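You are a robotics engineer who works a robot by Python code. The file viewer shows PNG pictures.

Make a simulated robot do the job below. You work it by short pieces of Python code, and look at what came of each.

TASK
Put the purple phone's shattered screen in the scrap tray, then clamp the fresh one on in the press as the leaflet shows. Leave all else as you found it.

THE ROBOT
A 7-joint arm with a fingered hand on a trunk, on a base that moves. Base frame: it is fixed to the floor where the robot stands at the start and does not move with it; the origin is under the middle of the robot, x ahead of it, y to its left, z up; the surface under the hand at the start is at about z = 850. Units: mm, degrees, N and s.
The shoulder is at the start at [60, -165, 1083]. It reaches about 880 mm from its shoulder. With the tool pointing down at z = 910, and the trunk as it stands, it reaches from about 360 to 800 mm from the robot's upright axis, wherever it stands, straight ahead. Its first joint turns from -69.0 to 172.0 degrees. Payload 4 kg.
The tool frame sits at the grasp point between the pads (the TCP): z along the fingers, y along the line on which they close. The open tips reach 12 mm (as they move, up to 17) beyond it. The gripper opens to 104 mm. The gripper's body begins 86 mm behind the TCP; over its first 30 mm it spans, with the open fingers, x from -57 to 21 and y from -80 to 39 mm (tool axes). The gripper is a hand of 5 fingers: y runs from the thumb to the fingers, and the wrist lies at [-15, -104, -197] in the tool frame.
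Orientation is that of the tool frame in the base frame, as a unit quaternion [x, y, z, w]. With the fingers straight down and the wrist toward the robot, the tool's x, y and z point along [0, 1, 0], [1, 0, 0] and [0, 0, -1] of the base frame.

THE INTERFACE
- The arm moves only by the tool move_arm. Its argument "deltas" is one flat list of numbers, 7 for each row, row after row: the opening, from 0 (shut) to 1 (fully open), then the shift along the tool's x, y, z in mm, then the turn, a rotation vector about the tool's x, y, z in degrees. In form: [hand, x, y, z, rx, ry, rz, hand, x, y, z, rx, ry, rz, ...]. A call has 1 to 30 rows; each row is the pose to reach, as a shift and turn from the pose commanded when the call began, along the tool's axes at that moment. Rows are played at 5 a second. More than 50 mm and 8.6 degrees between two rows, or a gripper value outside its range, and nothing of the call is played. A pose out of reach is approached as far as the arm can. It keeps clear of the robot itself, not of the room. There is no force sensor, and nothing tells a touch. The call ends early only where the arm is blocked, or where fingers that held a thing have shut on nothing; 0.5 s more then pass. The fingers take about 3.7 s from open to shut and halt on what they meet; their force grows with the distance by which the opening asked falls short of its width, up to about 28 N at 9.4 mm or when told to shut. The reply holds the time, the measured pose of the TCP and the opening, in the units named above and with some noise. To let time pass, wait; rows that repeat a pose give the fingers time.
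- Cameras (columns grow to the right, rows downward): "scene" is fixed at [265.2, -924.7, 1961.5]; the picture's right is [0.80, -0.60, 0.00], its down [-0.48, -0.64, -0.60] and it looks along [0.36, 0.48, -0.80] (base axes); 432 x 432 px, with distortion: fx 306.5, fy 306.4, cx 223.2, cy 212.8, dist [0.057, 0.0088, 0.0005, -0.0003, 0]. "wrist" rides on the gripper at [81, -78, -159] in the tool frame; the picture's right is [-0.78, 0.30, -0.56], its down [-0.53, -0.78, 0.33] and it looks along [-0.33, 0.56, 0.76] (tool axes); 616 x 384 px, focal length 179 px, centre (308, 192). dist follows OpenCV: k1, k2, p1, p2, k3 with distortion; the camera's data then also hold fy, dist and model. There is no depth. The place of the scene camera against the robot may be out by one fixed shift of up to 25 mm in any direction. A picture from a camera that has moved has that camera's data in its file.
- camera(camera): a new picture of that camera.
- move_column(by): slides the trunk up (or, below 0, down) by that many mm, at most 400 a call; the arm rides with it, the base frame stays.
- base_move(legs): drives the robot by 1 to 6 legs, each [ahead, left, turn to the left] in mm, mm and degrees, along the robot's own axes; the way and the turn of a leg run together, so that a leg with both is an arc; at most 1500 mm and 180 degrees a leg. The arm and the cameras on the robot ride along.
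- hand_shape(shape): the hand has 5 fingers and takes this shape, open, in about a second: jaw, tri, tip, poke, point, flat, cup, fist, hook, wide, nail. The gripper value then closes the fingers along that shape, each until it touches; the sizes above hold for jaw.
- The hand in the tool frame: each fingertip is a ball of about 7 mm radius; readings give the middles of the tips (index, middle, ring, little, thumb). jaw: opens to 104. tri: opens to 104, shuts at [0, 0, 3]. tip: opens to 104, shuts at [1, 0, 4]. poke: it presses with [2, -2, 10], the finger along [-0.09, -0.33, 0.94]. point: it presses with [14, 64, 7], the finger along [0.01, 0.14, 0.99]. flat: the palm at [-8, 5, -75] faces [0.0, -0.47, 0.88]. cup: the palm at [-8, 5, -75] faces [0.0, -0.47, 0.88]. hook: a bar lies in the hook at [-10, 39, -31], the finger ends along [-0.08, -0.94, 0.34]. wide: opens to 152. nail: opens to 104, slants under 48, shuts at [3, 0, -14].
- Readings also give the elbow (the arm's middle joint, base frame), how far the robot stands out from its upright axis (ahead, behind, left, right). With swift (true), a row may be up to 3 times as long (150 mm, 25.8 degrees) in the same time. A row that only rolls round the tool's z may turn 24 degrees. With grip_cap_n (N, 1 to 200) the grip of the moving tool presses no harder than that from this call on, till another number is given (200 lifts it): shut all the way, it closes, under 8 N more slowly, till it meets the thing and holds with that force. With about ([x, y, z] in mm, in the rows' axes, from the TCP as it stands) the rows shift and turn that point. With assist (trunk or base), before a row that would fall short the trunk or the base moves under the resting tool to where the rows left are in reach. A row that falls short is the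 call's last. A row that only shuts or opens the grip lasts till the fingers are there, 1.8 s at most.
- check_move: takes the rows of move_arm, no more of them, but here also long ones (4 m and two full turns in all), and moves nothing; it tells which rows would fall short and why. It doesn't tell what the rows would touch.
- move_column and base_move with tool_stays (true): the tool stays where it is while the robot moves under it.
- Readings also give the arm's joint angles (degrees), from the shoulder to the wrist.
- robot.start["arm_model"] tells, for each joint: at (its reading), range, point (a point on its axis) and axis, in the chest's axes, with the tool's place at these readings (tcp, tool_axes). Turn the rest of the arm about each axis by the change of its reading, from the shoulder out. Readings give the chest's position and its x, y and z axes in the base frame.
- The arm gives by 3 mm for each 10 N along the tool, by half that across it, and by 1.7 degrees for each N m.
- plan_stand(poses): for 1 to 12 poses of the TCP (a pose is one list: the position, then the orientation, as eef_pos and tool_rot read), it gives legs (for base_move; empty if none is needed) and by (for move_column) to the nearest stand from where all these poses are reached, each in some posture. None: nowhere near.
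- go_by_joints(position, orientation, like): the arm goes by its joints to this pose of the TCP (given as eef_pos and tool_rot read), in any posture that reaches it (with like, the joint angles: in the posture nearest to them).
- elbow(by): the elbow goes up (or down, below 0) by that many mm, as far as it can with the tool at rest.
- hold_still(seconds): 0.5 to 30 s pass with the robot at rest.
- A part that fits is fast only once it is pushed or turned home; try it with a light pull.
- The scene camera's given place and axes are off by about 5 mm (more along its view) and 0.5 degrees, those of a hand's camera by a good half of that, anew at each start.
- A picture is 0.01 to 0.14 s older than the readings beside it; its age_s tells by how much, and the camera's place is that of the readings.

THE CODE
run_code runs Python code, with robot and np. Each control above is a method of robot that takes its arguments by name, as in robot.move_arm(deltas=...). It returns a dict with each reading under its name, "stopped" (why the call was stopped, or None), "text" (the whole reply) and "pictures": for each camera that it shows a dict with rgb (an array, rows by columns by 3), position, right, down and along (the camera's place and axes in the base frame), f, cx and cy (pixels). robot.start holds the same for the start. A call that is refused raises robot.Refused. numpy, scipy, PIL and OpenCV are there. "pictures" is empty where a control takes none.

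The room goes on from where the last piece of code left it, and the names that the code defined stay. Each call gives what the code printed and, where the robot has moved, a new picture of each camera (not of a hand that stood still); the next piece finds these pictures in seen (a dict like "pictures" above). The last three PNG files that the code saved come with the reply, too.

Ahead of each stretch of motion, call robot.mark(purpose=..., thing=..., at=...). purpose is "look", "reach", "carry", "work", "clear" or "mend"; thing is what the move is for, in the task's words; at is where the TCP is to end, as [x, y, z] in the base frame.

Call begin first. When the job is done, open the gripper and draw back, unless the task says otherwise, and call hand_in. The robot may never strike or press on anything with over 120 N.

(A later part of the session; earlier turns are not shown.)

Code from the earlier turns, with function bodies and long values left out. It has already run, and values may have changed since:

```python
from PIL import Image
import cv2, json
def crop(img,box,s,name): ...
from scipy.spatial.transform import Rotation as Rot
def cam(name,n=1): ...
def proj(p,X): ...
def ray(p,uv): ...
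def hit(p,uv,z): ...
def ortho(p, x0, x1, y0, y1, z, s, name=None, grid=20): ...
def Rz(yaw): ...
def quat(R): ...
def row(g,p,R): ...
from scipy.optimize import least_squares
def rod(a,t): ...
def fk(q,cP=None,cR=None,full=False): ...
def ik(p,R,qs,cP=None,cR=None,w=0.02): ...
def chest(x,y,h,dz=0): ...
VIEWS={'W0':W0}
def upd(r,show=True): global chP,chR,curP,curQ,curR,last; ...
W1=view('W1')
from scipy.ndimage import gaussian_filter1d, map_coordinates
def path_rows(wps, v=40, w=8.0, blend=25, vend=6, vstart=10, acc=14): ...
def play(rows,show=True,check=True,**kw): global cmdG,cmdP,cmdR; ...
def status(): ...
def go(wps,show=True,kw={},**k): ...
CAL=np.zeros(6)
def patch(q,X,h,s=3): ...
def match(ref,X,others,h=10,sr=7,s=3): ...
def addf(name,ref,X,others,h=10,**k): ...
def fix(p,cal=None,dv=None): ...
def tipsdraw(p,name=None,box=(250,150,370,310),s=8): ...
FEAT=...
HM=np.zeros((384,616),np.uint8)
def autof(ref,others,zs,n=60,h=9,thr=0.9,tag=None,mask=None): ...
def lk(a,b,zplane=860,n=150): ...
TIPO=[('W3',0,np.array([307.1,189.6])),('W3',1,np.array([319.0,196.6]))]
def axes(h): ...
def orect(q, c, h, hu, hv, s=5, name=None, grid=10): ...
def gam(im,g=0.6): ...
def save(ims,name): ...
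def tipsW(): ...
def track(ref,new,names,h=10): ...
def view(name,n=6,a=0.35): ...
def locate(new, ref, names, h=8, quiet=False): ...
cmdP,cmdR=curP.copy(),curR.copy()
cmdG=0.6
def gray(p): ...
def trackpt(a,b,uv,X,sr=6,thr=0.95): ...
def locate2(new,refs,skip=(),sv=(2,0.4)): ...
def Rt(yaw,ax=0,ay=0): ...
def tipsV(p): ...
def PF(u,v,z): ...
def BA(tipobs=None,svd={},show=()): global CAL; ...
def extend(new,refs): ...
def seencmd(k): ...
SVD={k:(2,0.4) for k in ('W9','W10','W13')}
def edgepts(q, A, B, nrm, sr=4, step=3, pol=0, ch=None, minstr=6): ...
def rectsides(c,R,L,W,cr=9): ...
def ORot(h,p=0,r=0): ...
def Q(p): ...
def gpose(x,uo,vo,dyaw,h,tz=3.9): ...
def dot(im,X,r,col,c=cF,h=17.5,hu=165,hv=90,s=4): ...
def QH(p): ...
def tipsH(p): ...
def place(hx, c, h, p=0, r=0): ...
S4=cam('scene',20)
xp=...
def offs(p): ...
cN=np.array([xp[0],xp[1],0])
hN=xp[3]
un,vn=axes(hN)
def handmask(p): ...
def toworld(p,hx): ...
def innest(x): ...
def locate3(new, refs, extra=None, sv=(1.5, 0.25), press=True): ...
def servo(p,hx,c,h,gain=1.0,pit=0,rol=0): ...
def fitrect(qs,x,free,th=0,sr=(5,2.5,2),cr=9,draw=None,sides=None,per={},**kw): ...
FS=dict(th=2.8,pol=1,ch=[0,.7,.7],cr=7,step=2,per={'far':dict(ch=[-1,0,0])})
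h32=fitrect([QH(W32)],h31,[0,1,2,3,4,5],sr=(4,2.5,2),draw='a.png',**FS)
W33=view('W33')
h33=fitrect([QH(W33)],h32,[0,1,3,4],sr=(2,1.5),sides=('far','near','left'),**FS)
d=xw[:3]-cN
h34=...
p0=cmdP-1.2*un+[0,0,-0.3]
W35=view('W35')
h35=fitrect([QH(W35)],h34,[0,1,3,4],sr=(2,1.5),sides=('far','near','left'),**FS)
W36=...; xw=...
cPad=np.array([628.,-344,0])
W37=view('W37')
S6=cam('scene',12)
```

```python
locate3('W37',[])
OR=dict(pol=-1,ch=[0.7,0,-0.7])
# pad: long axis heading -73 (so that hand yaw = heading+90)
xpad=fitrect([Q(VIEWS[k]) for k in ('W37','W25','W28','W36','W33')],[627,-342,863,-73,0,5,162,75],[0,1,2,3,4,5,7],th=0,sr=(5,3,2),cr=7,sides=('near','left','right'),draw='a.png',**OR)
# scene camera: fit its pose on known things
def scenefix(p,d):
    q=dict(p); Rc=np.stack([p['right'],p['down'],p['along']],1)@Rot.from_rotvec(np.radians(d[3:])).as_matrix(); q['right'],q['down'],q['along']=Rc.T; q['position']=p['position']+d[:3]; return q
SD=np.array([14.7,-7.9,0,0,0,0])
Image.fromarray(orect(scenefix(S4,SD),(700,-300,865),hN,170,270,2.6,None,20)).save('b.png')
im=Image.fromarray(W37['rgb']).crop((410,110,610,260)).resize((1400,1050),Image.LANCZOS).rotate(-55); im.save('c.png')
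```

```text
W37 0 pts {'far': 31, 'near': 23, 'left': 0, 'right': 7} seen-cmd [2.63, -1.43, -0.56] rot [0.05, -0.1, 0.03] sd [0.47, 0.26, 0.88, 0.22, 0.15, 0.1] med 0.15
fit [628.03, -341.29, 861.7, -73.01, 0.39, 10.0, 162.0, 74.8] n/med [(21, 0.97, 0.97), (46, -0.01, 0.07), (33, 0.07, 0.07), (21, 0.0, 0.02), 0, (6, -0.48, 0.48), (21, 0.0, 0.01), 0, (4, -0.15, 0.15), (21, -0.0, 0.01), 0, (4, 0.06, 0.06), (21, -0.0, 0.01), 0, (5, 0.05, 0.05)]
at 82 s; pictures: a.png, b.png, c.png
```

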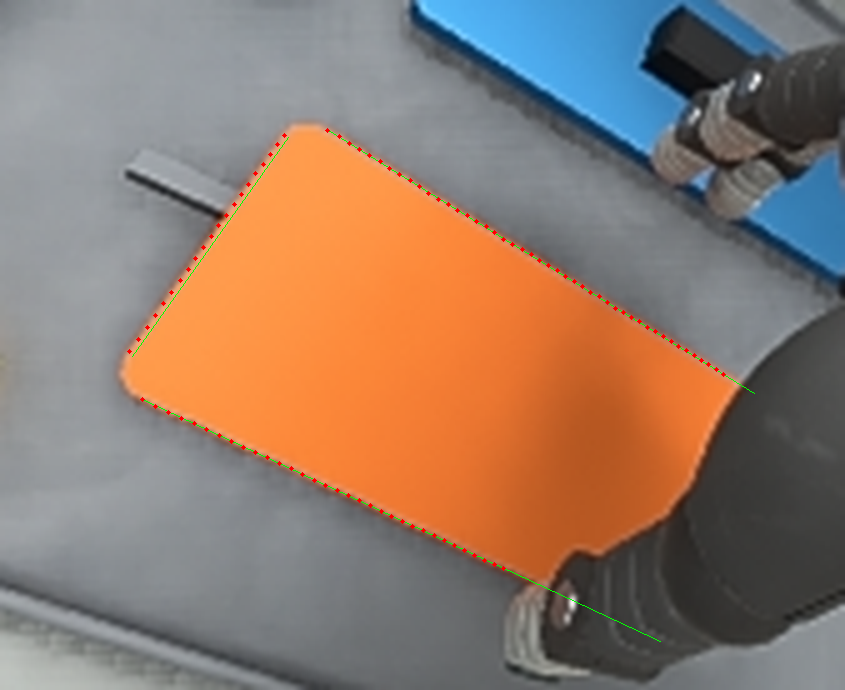

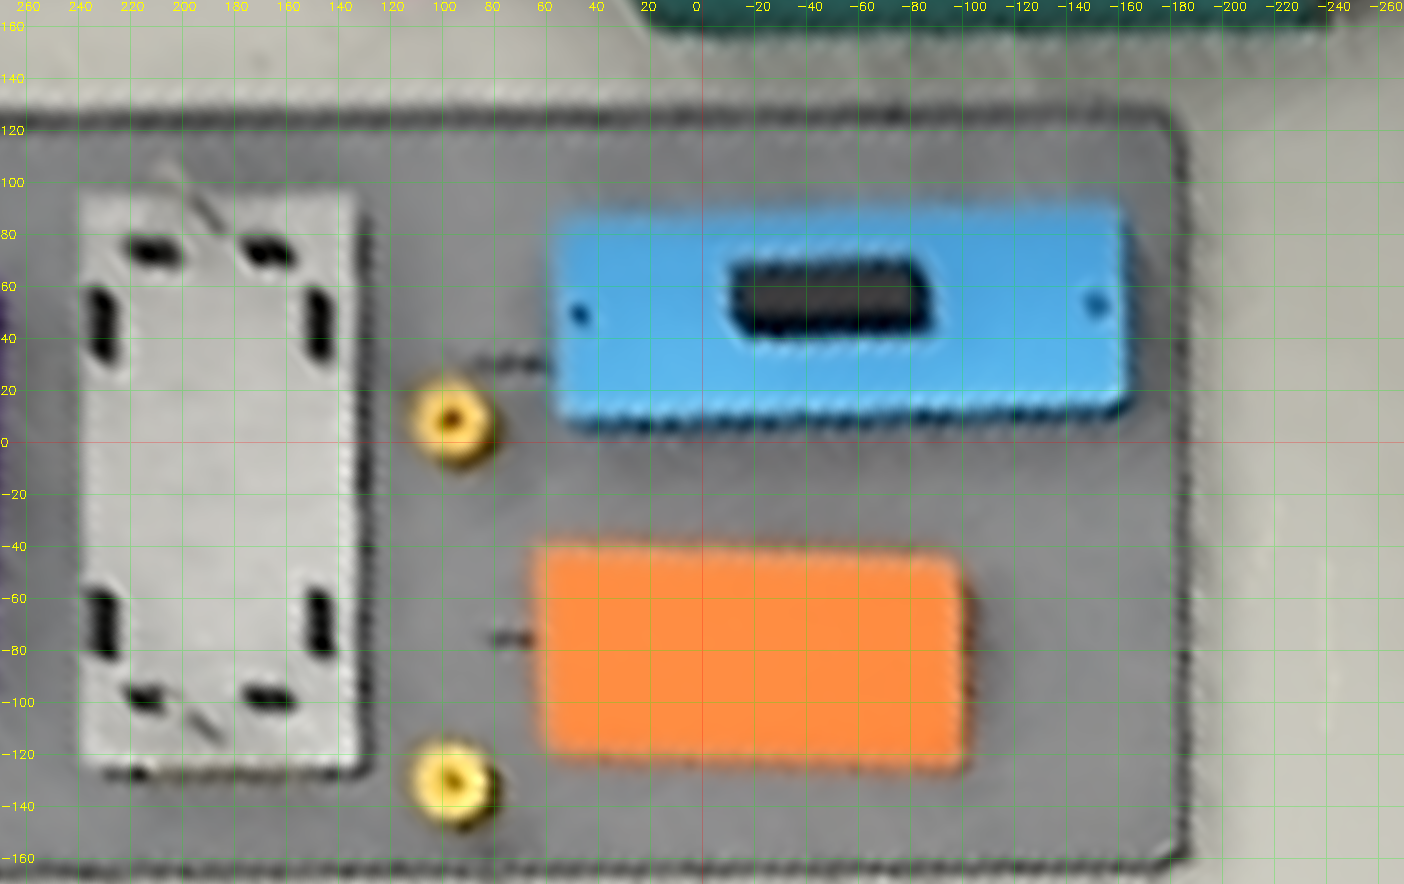

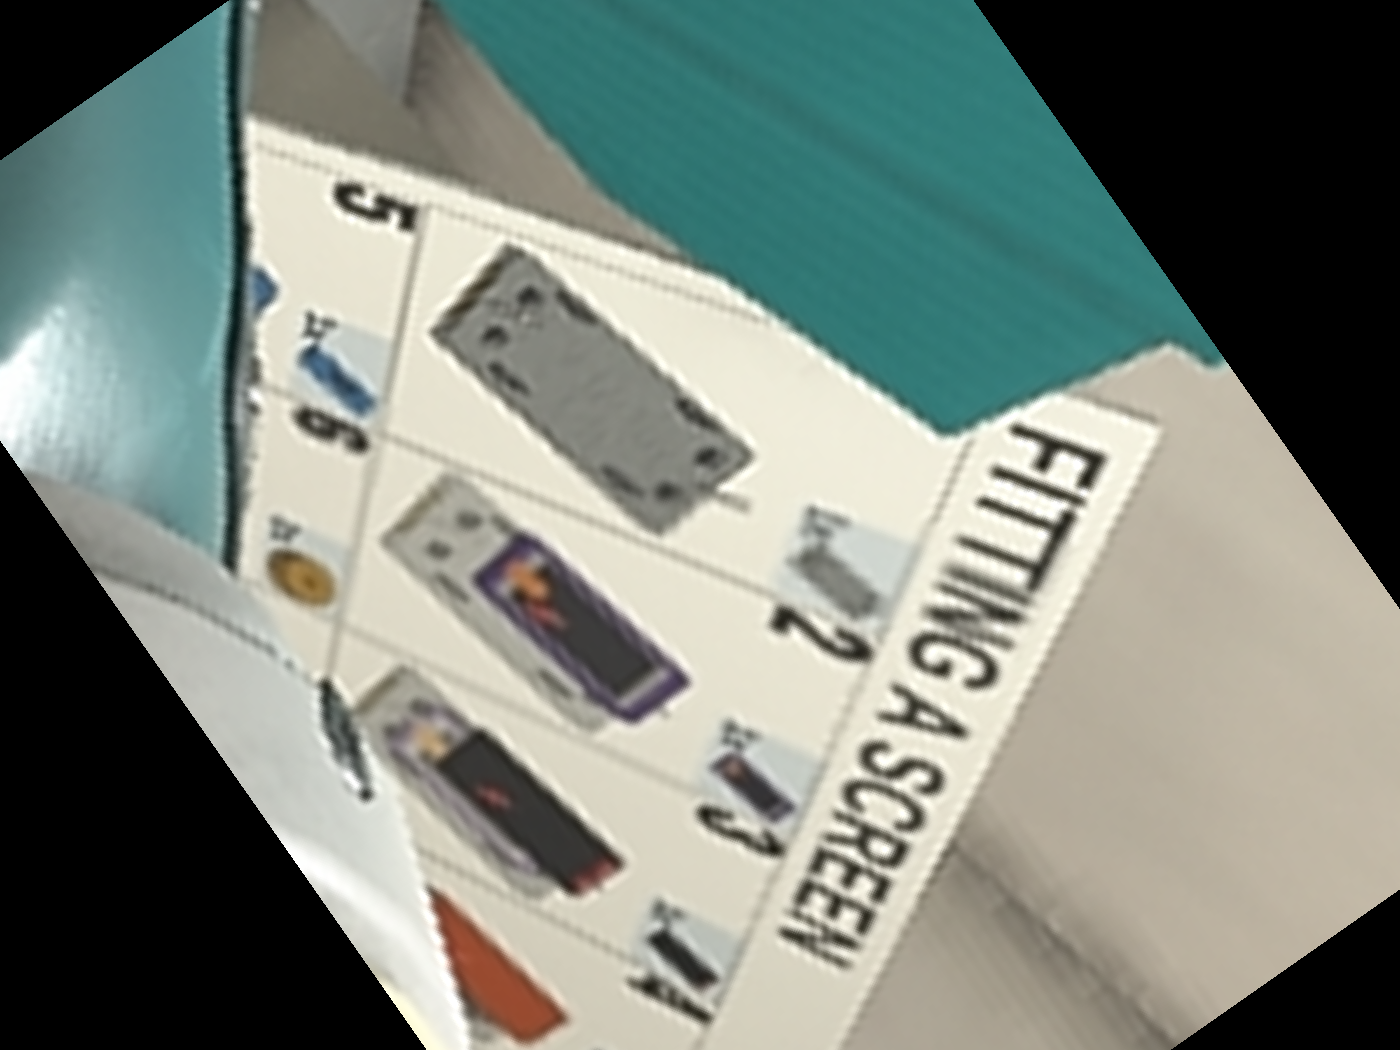

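```python
def circlefit(q,c,r,ch,pol,sr=2.5,n=36,fixr=False,R=np.eye(3),arc=None,minstr=5):
    # circle in the plane through c (normal R[:,2]); returns centre, radius, count, rms
    c=np.array(c,float); img=q['flt'].astype(np.float32)
    for it in range(3):
        pts=[]; ts=np.arange(-sr,sr+.01,.1)
        for a in np.arange(n)*2*np.pi/n:
            d=R@[np.cos(a),np.sin(a),0]
            if arc is not None and not arc(d): continue
            uv=proj(q,c+np.maximum(r+ts,0)[:,None]*d).astype(np.float32)
            if uv.min()<1 or uv[:,1].max()>382 or q.get('HM',HM)[uv[:,1].astype(int),uv[:,0].astype(int)].any(): continue
            pr=cv2.remap(img,uv[None,:,0],uv[None,:,1],cv2.INTER_CUBIC)[0]@np.array(ch,float); g=gaussian_filter1d(pr,3,order=1,mode='nearest')*10*pol; i=g.argmax()
            if g[i]>minstr and 1<i<len(ts)-2: pts.append((r+ts[i])*np.array([np.cos(a),np.sin(a)]))
        pts=np.array(pts)
        if len(pts)<5: return c,r,0,9
        s=least_squares(lambda x:np.r_[np.linalg.norm(pts-x[:2],axis=1)-x[2],(x[2]-r)*(30 if fixr else 1e-3)],[0,0,r],loss='cauchy',f_scale=0.4)
        c=c+R@[s.x[0],s.x[1],0]; r=s.x[2]
    return c,r,len(pts),float(np.median(abs(s.fun)))
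def PN(u,v,z): return cN+u*un+v*vn+[0,0,z]
c0=np.array([590,-230,0]); nA=c0+88*un-5.5*vn+[0,0,865]; nB=c0-49*un-5.5*vn+[0,0,865]
for nm,X in (('nutA',nA),('nutB',nB)):
    o={}
    for k in ('W1','W25','W28','W33','W36','W37'):
        c,r,n,e=circlefit(Q(VIEWS[k]),X,3.1,[.6,.6,0],1,sr=2.9)
        if n>20: o[k]=proj(fix(VIEWS[k]),c); print(nm,k,c,round(r,2),n,round(e,2))
    FEAT[nm]=[X,o]
addf('t1','W36',PN(-57,2,871.5),['W37'],12,sr=5); addf('t2','W36',PN(-38,24,871.5),['W37'],9,sr=5); addf('t3','W36',PN(-5,22,871.5),['W37'],9,sr=5); addf('t4','W36',PN(-66,25,871.5),['W37'],7,sr=5)
addf('scr','W36',c0-97*un+33*vn+[0,0,850],['W37','W25','W28','W33'],9,sr=5)
for k in ('W25','W28','W33','W36'): extend(k,['W22','W4','W3','W2'])
for k in ('W22','W25','W28','W33','W36','W37'):
    p=VIEWS[k]; e=p['cmdP']+0.6*(p['meef']-p['cmdP']); p['dv'][:3]+=p['eef']-e; p['eef']=e; SVD[k]=(0.5,0.12)
CALold=CAL.copy()
BA(TIPO,SVD,('nutA','nutB','t1','t2','t3','t4','scr','pcorner','star1'))
for k in ('W3','W22','W25','W28','W33','W36','W37'): seencmd(k); print('     meas-cmd',VIEWS[k]['meef']-VIEWS[k]['cmdP'])
```

```text
nutA W25 [ 676.  -206.3  865. ] 3.01 36 0.01
nutA W28 [ 676.  -206.2  865. ] 3.09 36 0.01
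nutA W33 [ 676.  -206.3  865. ] 3.11 36 0.09
nutA W36 [ 675.9 -206.2  865. ] 3.15 36 0.07
nutA W37 [ 675.6 -205.1  865. ] 2.71 36 0.12
nutB W1 [ 545.8 -252.7  865. ] 2.68 36 0.15
nutB W25 [ 545.3 -251.   865. ] 3.2 36 0.01
nutB W28 [ 545.3 -251.   865. ] 3.23 36 0.01
nutB W33 [ 545.3 -251.1  865. ] 3.18 36 0.01
nutB W36 [ 545.3 -251.   865. ] 3.19 36 0.01
nutB W37 [ 545.5 -249.4  865. ] 2.93 36 0.11
t1 {'W37': (0.97, [-0.3, 0.7])}
t2 {'W37': (0.97, [-0.3, 0.5])}
t3 {'W37': (0.96, [-0.3, 0.7])}
t4 {'W37': (0.98, [-0.2, 0.7])}
scr {'W37': (0.97, [-0.4, 1.4]), 'W25': (0.98, [-0.1, 1.8]), 'W28': (0.99, [-0.0, -0.7]), 'W33': (0.99, [-0.0, 1.1])}
CAL [-1.12, 3.92, 0.85, 0.11, 0.24, 0.14] sd [0.8, 0.55, 1.01, 0.11, 0.15, 0.1] med 0.3
star1 [541.6 -21.6 868.8] [0.4 0.5 1.2]
pcorner [ 508.5 -113.4  862.5] [0.4 0.4 1.1]
nutA [ 674.3 -204.9  865.5] [1.4 0.6 2.4]
nutB [ 544.8 -248.8  866. ] [0.4 0.4 1.9]
t1 [ 571.1 -142.3  870.7] [0.5 1.2 2.4]
t2 [ 582.  -115.5  870.7] [0.6 1.7 2.7]
t3 [ 613.7 -107.1  871.2] [1.  2.4 3.3]
t4 [ 555.2 -123.5  870.7] [0.4 1.4 2.3]
scr [ 486.8 -228.   849.9] [0.6 0.4 1.9]
W3 seen-cmd [-0.54, -0.24, -0.6] rot [0.08, 0.11, 0.15]
     meas-cmd [-0.7  0.  -0.9]
W22 seen-cmd [-0.6, -1.22, 1.13] rot [-0.11, -0.14, -0.09]
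     meas-cmd [-0.9 -1.6  2. ]
W25 seen-cmd [-0.05, -0.68, -0.8] rot [-0.16, 0.1, 0.03]
     meas-cmd [ 0.1  0.3 -1.5]
W28 seen-cmd [-0.13, -0.23, -0.39] rot [-0.24, -0.09, -0.02]
     meas-cmd [ 0.4 -0.8  0.1]
W33 seen-cmd [-0.0, -0.36, -0.29] rot [0.17, -0.18, -0.07]
     meas-cmd [-0.  -0.3 -0.7]
W36 seen-cmd [0.8, -0.18, -0.61] rot [0.06, -0.13, -0.07]
     meas-cmd [ 1.  -1.5 -1.2]
W37 seen-cmd [0.58, -0.49, -0.2] rot [0.03, -0.02, -0.03]
     meas-cmd [ 0.5 -0.6 -0.2]
at 82 s; pictures: none, as the robot has not moved
```

```python
xp=fitrect([Q(VIEWS[k]) for k in ('W1','W2','W3','W4','W8','W22','W14','W25','W28','W33','W36','W37')],xp,[0,1,2,3,6,7],th=0,pol=-1,sr=(2.5,1.5),cr=5)
cN=np.array([xp[0],xp[1],0]); hN=xp[3]; un,vn=axes(hN); ZP=xp[2]
xsn=fitrect([Q(W36),Q(W37)],[cN[0],cN[1],871.3,hN,0,0,161,73.6],[0,1,2,3,6],sr=(2,1.5),sides=('far','near','left'),**FS); innest(xsn)
xpad=fitrect([Q(VIEWS[k]) for k in ('W37','W25','W28','W36','W33','W1')],xpad,[0,1,2,3,4,5,7],th=5,sr=(5,3,2),cr=7,sides=('near','left','right'),**OR)
for th in (3,4,6,7): fitrect([Q(VIEWS[k]) for k in ('W37','W25','W28','W36','W33','W1')],xpad,[0,1,2,3,4,5,7],th=th,sr=(3,2),cr=7,sides=('near','left','right'),**OR)
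crop(W37['rgb'],(0,20,260,215),5.5,'a.png'); crop(W1['rgb'],(350,295,420,375),14,'b.png')
```

```text
fit [625.37, -126.3, 862.42, 18.78, 0.0, 0.0, 216.02, 104.26] n/med [0, (30, -0.06, 0.11), (36, -0.03, 0.1), (34, -0.06, 0.08), (12, -0.06, 0.06), (27, 0.0, 0.0), (69, -0.09, 0.09), 0, (7, -0.01, 0.01), (22, 0.01, 0.01), (69, -0.0, 0.01), 0, (6, 0.1, 0.1), (20, 0.01, 0.01), (69, -0.0, 0.0), 0, (9, -0.01, 0.01), (23, 0.01, 0.01), (69, -0.0, 0.1), 0, (15, -0.0, 0.07), (22, 0.01, 0.01), (69, 0.1, 0.1), 0, 0, (13, 0.11, 0.11), (67, -0.0, 0.01), 0, (7, 0.05, 0.11), (32, -0.1, 0.1), (24, -0.13, 0.13), (58, -0.1, 0.1), (14, 0.05, 0.08), (32, -0.04, 0.05), (34, -0.09, 0.09), (53, 0.0, 0.0), (14, 0.12, 0.12), (32, -0.1, 0.1), (36, 0.05, 0.07), (62, 0.0, 0.1), (16, 0.14, 0.14), (32, 0.01, 0.01), (35, -0.02, 0.05), (56, 0.0, 0.01), (31, -0.2, 0.2), (22, 0.4, 0.4), (58, -0.14, 0.14), (69, 0.1, 0.1)]
fit [625.31, -127.26, 872.63, 19.06, 0.0, 0.0, 160.18, 73.6] n/med [(5, 0.35, 0.35), (30, -0.06, 0.18), (51, 0.06, 0.07), (30, -0.0, 0.06), (30, 0.07, 0.21), (64, -0.03, 0.09)]
in nest frame u,v,z [-0.37, -0.89, 872.63] dheading,pitch,roll [0.29, 0.0, 0.0]
fit [627.21, -340.74, 860.9, -73.02, 0.72, 10.42, 162.0, 74.59] n/med [(21, 1.15, 1.15), (46, -0.03, 0.04), (33, 0.1, 0.1), (21, 0.31, 0.31), 0, (5, -0.64, 0.64), (21, -0.17, 0.17), 0, (3, -0.15, 0.15), (21, -0.18, 0.18), 0, (4, 0.08, 0.08), (21, 0.03, 0.05), 0, (5, -0.1, 0.1), (9, -0.55, 0.55), 0, (14, -0.22, 0.23)]
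fit [626.96, -340.21, 861.18, -73.07, 0.6, 10.36, 162.0, 74.5] n/med [(21, 0.69, 0.69), (46, -0.01, 0.06), (33, 0.12, 0.12), (21, 0.23, 0.23), 0, (5, -0.65, 0.65), (21, -0.23, 0.23), 0, (3, -0.19, 0.19), (21, -0.01, 0.01), 0, (4, 0.04, 0.04), (21, 0.0, 0.0), 0, (5, -0.15, 0.15), (9, -0.12, 0.12), 0, (14, -0.27, 0.27)]
fit [627.05, -340.42, 861.13, -73.0, 0.78, 10.52, 162.0, 74.45] n/med [(21, 0.87, 0.87), (46, -0.01, 0.06), (33, 0.15, 0.15), (21, 0.24, 0.24), 0, (5, -0.67, 0.67), (21, -0.21, 0.21), 0, (3, -0.2, 0.2), (21, -0.05, 0.06), 0, (4, 0.03, 0.03), (21, 0.02, 0.04), 0, (5, -0.16, 0.16), (9, -0.39, 0.39), 0, (14, -0.29, 0.29)]
fit [627.26, -340.98, 860.93, -73.05, 0.81, 10.31, 162.0, 74.56] n/med [(21, 1.23, 1.23), (46, 0.01, 0.07), (33, 0.13, 0.13), (21, 0.25, 0.25), 0, (5, -0.57, 0.57), (21, -0.22, 0.22), 0, (3, -0.21, 0.21), (21, -0.22, 0.22), 0, (4, 0.19, 0.19), (21, 0.02, 0.02), 0, (5, -0.19, 0.19), (9, -0.19, 0.19), 0, (14, -0.26, 0.26)]
fit [627.32, -341.25, 860.95, -73.06, 0.75, 10.39, 162.0, 74.55] n/med [(21, 1.26, 1.26), (46, 0.01, 0.07), (33, 0.13, 0.13), (21, 0.42, 0.42), 0, (5, -0.54, 0.54), (21, -0.01, 0.01), 0, (3, -0.17, 0.17), (21, -0.25, 0.25), 0, (3, 0.04, 0.04), (21, -0.01, 0.01), 0, (5, -0.14, 0.14), (6, -0.45, 0.45), 0, (14, -0.24, 0.24)]
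at 82 s; pictures: a.png, b.png
```

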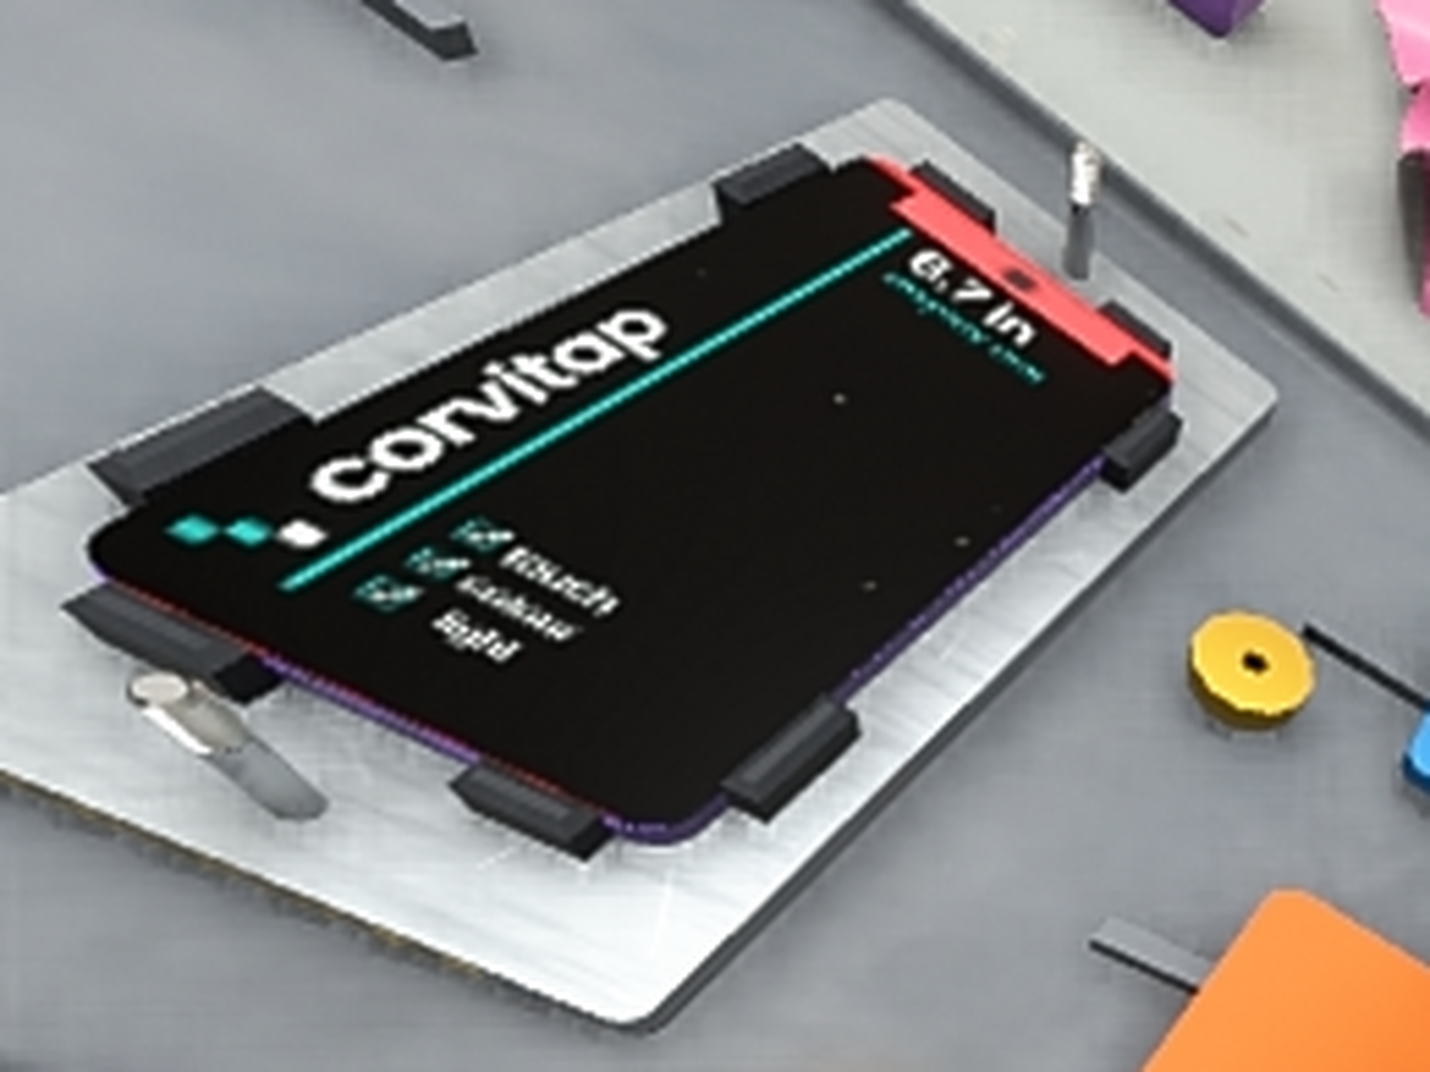

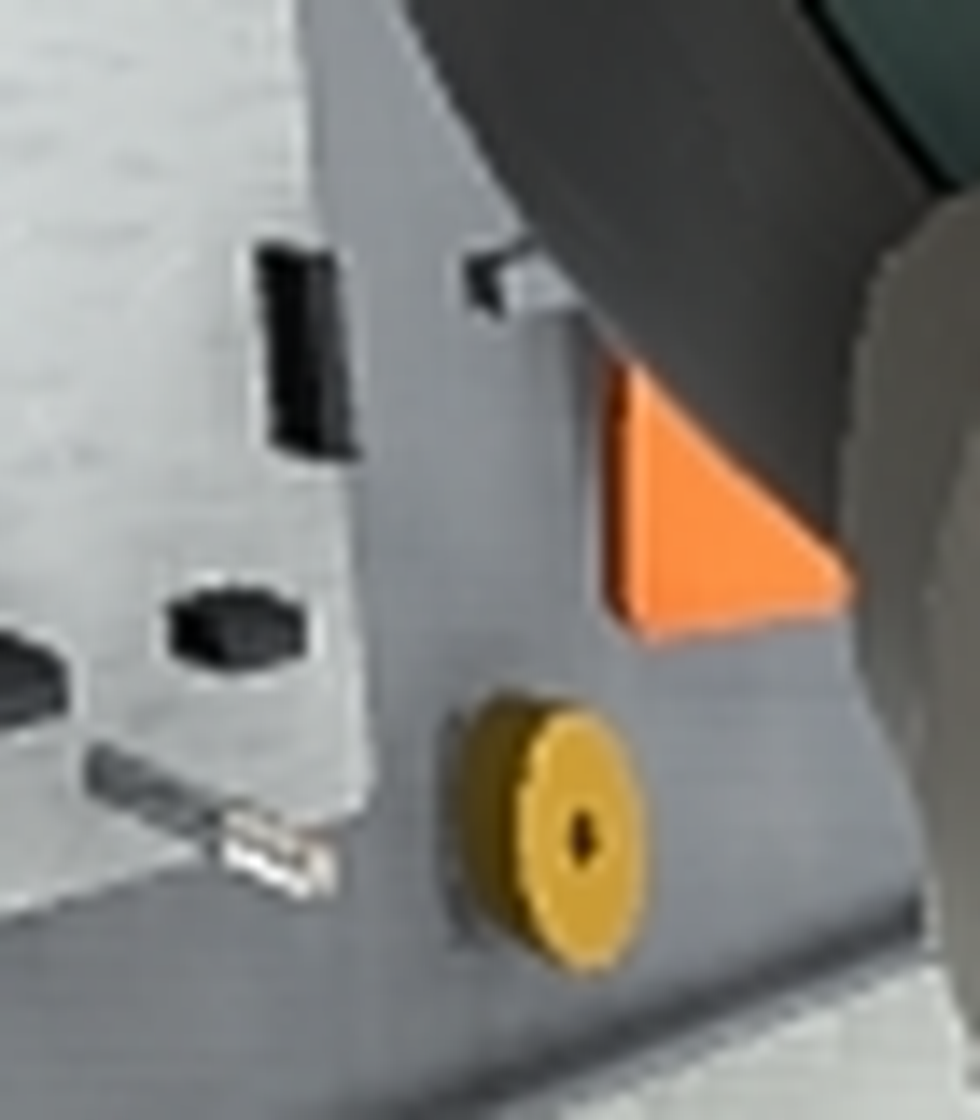

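```python
ud,vd=axes(17)
go([(np.array([627.,-340.5,883])-[0.5,-0.5,0],Rz(17),0.80)],v=20,vstart=8,acc=8,vend=4)
W38=view('W38',a=0.5)
def addlk(a,b,zs=(862,),n=120,tag=None):
    c=0
    for i,uv in enumerate(autof(a,None,None,n)):
        qa=fix(VIEWS[a])
        if ray(qa,uv)[2]>-0.1: continue
        X=hit(qa,uv,zs[0]); u2=trackpt(a,b,uv,X,thr=0.97)
        if u2 is not None: FEAT['%s_%d'%(tag or a,i)]=[X,{a:uv.astype(float),b:u2}]; c+=1
    return c
locate3('W38',['W37'])
xpad=fitrect([Q(VIEWS[k]) for k in ('W38','W37','W25','W36')],xpad,[0,1,2,3,4,5,7],th=4.5,sr=(4,2.5,2),cr=7,sides=('near','left','right'),**OR)
xpad2=fitrect([Q(VIEWS[k]) for k in ('W38','W37')],xpad,[0,1,2,3,4,5,6,7],th=4.5,sr=(4,2.5,2),cr=7,step=2,draw='a.png',**OR)
print((tipsV(W38)-xpad2[:3])@ORot(xpad2[3]))
save([orect(fix(VIEWS[k]),(627,-340.5,859),17,60,120,3) for k in ('W37','W38')],'b.png')
```

```text
t 83.0 cmd [ 626.5 -340.   883. ] meas [ 626.2 -340.3  882.4] err [-0.3 -0.3 -0.6] rot err(tool) [0.16, 0.02, -0.15] grip 82.5
  tips [[7.8, 48.8, 3.2], [-8.8, 47.7, 3.3], [-25.2, -6.6, -56.3], [-37.6, -8.0, -62.0], [-0.6, -49.5, 2.7]] 
  q [ 82.7 107.4 -85.5  91.8  98.6 -51.  -11.2] elbow [209.3, -405.5, 1095.4] ["joints allow a turn about the tool's z of: [190.0, -110.0]"]
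W38 7 pts {'far': 30, 'near': 16, 'left': 35, 'right': 69} seen-cmd [0.09, 0.53, -1.14] rot [0.24, -0.09, -0.17] sd [0.1, 0.07, 0.41, 0.05, 0.07, 0.03] med 0.1
fit [625.35, -340.0, 865.54, -73.23, 0.21, 9.88, 162.0, 73.09] n/med [(20, 0.13, 0.13), (38, 0.07, 0.07), (27, -0.1, 0.1), (20, -0.07, 0.07), (45, -0.01, 0.07), (33, 0.1, 0.1), (20, 0.0, 0.01), 0, (5, -2.51, 2.51), (20, -0.0, 0.02), 0, (4, -2.49, 2.49)]
fit [625.79, -339.8, 863.62, -73.3, 0.06, 11.5, 162.03, 73.57] n/med [0, (30, 0.01, 0.01), (57, 0.01, 0.06), (39, -0.1, 0.1), 0, (30, -0.08, 0.09), (68, -0.01, 0.07), (49, 0.08, 0.09)]
[[ -8.3  49.6  14.8]
 [  8.3  48.6  14.8]
 [  0.9 -48.6  15.7]]
at 83 s; pictures: scene, wrist, a.png, b.png
```

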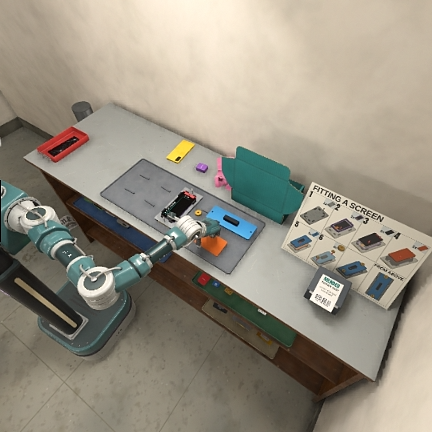

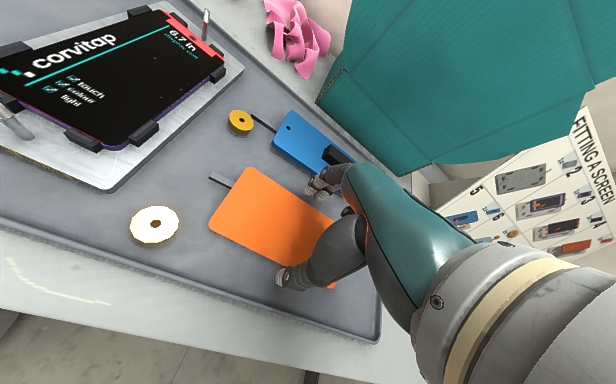

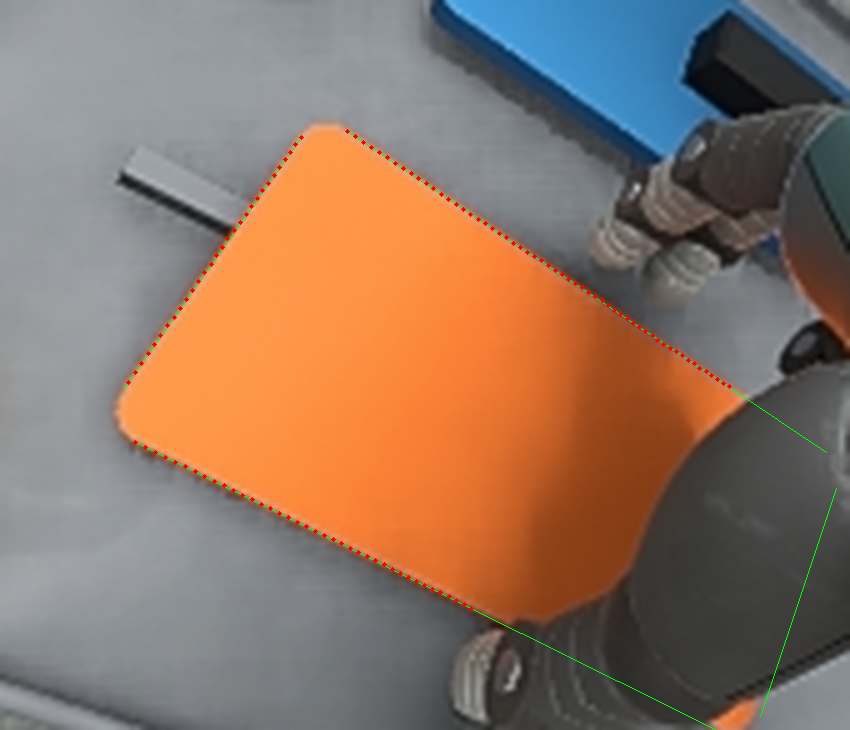

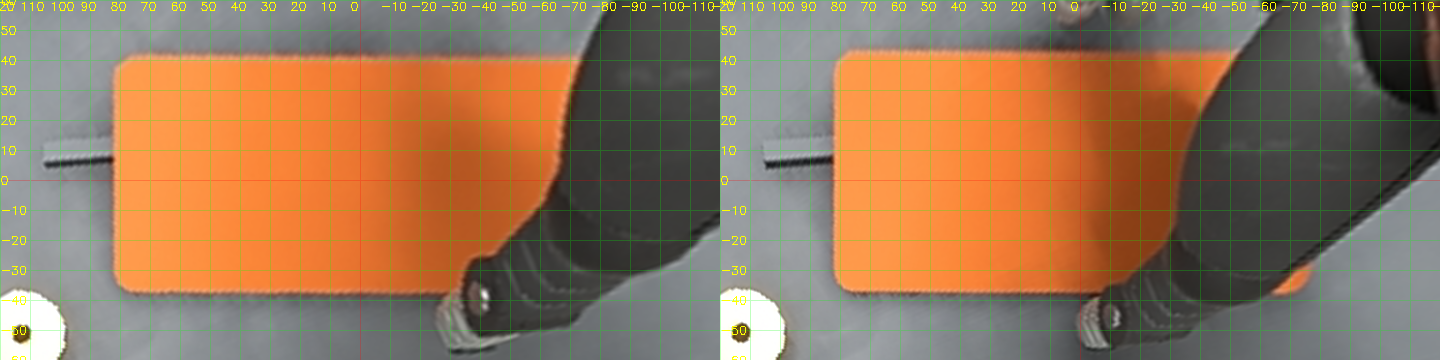

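```python
p0=cmdP.copy(); R=cmdR.copy()
play([(p0-a*ud+[0,0,-z],R,0.80) for a,z in ((1,4),(2.5,8.5),(4.5,9.7),(6.5,9.9),(7.8,11.6),(9,13.4),(10,15))]); print(last['chest position'])
W39=view('W39',a=0.5); locate3('W39',['W37'])
for r0 in (0,5,10):
    h39=fitrect([QH(W39)],[0,6,-2.5,0,0,r0,162,73.6],[0,1,2,3,5],th=5,sr=(4,2.5,2),cr=7,step=2,draw='a.png',**OR)
print((tipsH(W39)-h39[:3])@ORot(*h39[3:6]))
```

```text
t 84.7 cmd [ 616.9 -342.9  868. ] meas [ 616.1 -343.2  867.1] err [-0.8 -0.3 -0.9] rot err(tool) [0.16, 0.02, -0.15] grip 84.1
  tips [[7.9, 48.8, 4.6], [-8.4, 49.6, 3.6], [-25.2, -6.6, -56.3], [-37.6, -8.0, -62.0], [-0.6, -49.5, 2.7]] 
  q [ 82.  108.9 -87.8  93.1  99.3 -48.  -12. ] elbow [200.2, -410.5, 1098.7] ["joints allow a turn about the tool's z of: [130.0, -140.0]"]
[29.9, 49.0, 1083.2]
W39 7 pts {'far': 24, 'near': 14, 'left': 15, 'right': 69} seen-cmd [0.24, 0.79, -0.66] rot [0.16, -0.05, -0.16] sd [0.1, 0.1, 0.45, 0.06, 0.08, 0.03] med 0.05
fit [-0.5, 2.97, 2.01, -0.68, 0.0, -2.86, 162.0, 73.6] n/med [0, (30, 0.0, 0.0), (33, -0.05, 0.05), (44, -0.01, 0.01)]
fit [-0.48, 2.45, 3.61, -0.64, 0.0, -4.05, 162.0, 73.6] n/med [0, (30, 0.02, 0.09), (33, 0.01, 0.06), (43, 0.0, 0.0)]
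fit [-0.49, 2.4, 3.7, -0.66, 0.0, -4.16, 162.0, 73.6] n/med [0, (30, 0.0, 0.02), (31, -0.01, 0.06), (39, -0.01, 0.04)]
[[ -7.9  46.8  -4.9]
 [  8.3  47.7  -3.8]
 [  1.7 -51.3 -10.1]]
at 85 s; pictures: scene, wrist, a.png
```

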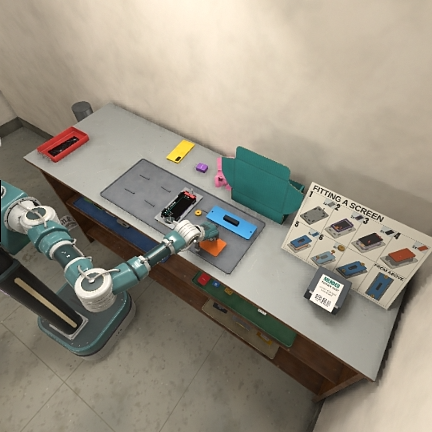

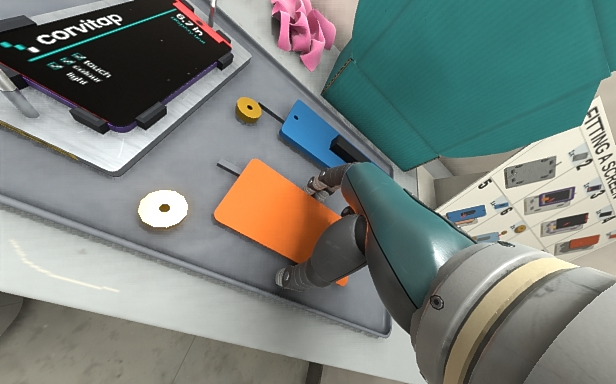

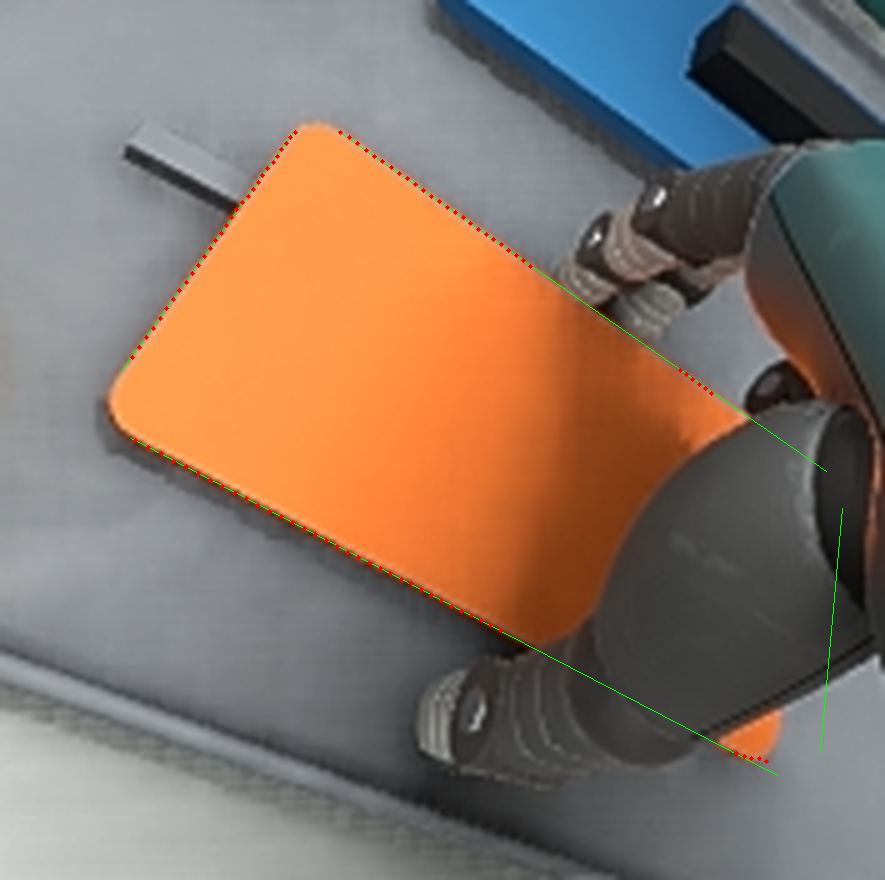

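```python
for z in (-3,-1.5,0):
    h39=fitrect([QH(W39)],[0,5,z,-0.5,0,-1,161,75],[0,1,3,5,6,7],th=5,sr=(6,4,2.5,2),cr=6,step=1.5,draw='a.png',**OR)
    print((tipsH(W39)-h39[:3])@ORot(*h39[3:6]))
fitrect([Q(VIEWS[k]) for k in ('W38','W37')],np.r_[xpad2[:6],155,73.6]+np.r_[-3.5*axes(xpad2[3])[0],0,0,0,0,0],[0,1,2,3,4,5,6,7],th=5,sr=(4,2.5,2),cr=5,step=1,**OR)
crop(W39['rgb'],(200,140,370,300),7,'b.png')
```

```text
fit [-2.1, 4.25, -3.0, -0.72, 0.0, 3.29, 158.95, 72.63] n/med [(1, -0.0, 0.0), (43, -0.0, 0.05), (47, 0.01, 0.06), (56, 0.01, 0.01)]
[[ -6.4  44.3  -4.1]
 [  9.9  45.4  -3.2]
 [  3.4 -53.6   3.4]]
fit [-3.37, 3.91, -1.5, -0.74, 0.0, 1.19, 156.33, 72.94] n/med [(1, -0.0, 0.0), (41, -0.0, 0.09), (45, -0.01, 0.06), (55, -0.0, 0.01)]
[[ -5.1  44.8  -4. ]
 [ 11.2  45.8  -3.1]
 [  4.7 -53.4  -0.1]]
fit [-3.67, 2.86, 0.0, -0.73, 0.0, 2.9, 155.74, 71.42] n/med [(1, -0.0, 0.0), (41, -0.0, 0.02), (44, -0.01, 0.07), (55, 0.01, 0.02)]
[[ -4.8  45.6  -6.9]
 [ 11.5  46.6  -6. ]
 [  4.9 -52.4  -0. ]]
fit [624.77, -336.44, 863.65, -73.32, 0.01, 11.5, 155.0, 73.56] n/med [0, (64, 0.0, 0.1), (115, 0.0, 0.07), (79, -0.1, 0.1), 0, (64, -0.09, 0.09), (138, 0.0, 0.07), (100, 0.09, 0.09)]
at 85 s; pictures: a.png, b.png
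```

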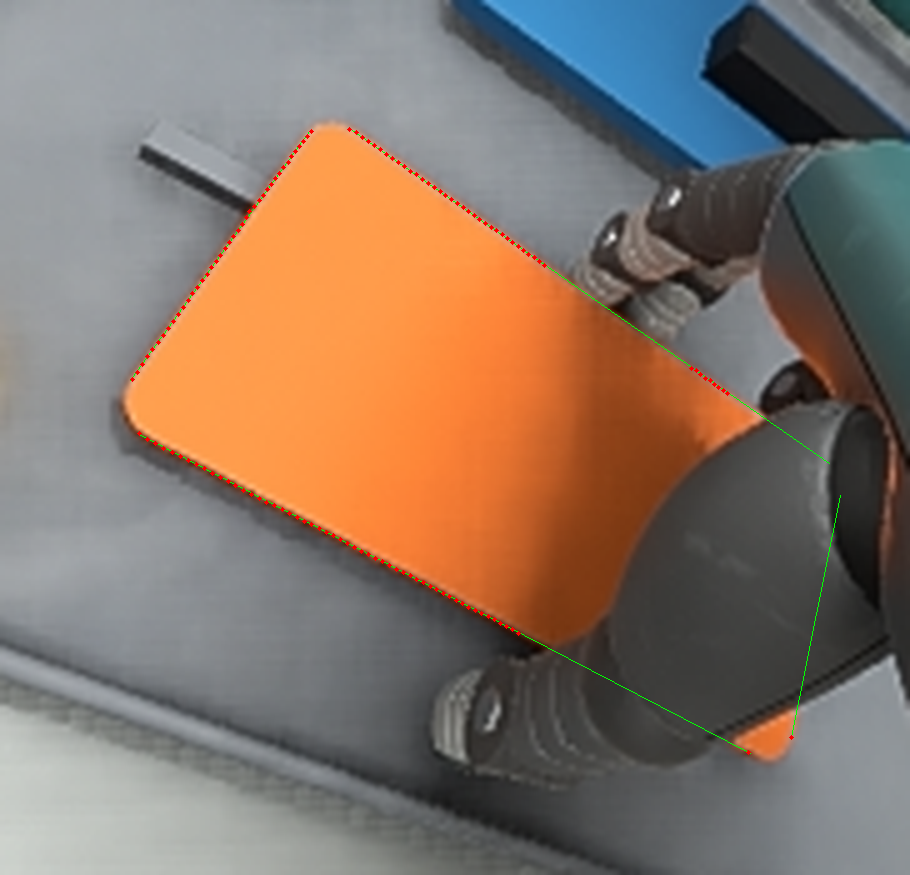

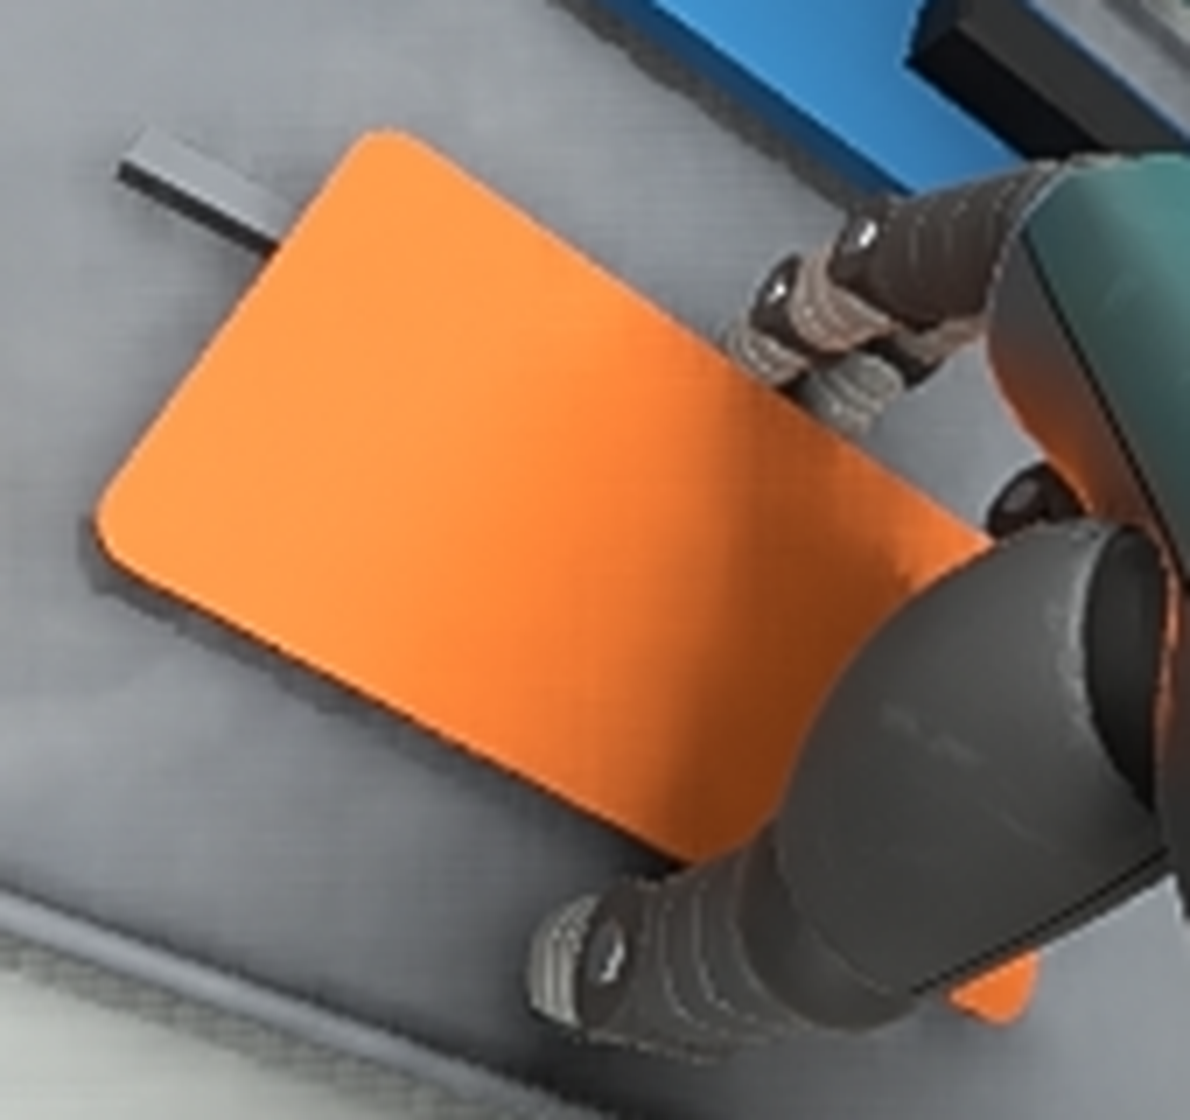

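```python
p1=cmdP-0.8*ud+[0,0,-2.0]; R=Rt(16.6,-0.8)
play([(p1,R,0.80),(p1,R,0.55),(p1,R,0.55),(p1,R,0.55)],grip_cap_n=5); print(last['chest position'])
W40=view('W40',a=0.5)
def QH2(p):
    q=QH(p); m=q['HM'].copy(); m=cv2.erode(m,np.ones((5,5),np.uint8)); q['HM']=m; return q
PADK=dict(th=5,cr=6,step=1.5,minstr=10,**OR)
h40=fitrect([QH2(W40)],[-1.5,-1.5,-2,-0.5,0,0,160.5,73.3],[0,1,2,3,5],sr=(6,4,2.5,2),draw='a.png',**PADK)
print((tipsH(W40)-h40[:3])@ORot(*h40[3:6]))
```

```text
t 86.3 cmd [ 616.2 -343.2  866. ] meas [ 615.5 -344.3  865.1] err [-0.7 -1.1 -0.9] rot err(tool) [0.04, 0.14, 0.02] grip 66.1
  tips [[8.6, 39.7, 4.7], [-7.8, 39.3, 3.6], [-25.0, -7.4, -61.9], [-36.1, -8.4, -67.3], [0.1, -42.2, 2.9]] 
  q [ 82.  109.6 -88.5  93.5  99.6 -46.6 -11.9] elbow [198.4, -411.5, 1098.9] ["joints allow a turn about the tool's z of: [130.0, -140.0]"]
[29.5, 49.1, 1083.2]
fit [-3.3, -2.06, -3.17, -3.83, 0.0, 10.67, 160.5, 73.3] n/med [(9, 0.02, 0.09), (41, -0.01, 0.11), (50, -0.0, 0.0), (57, -0.01, 0.01)]
[[ -8.1  40.3  -9.2]
 [  8.3  41.2  -8.2]
 [  5.9 -39.1   7.6]]
at 86 s; pictures: scene, wrist, a.png
```

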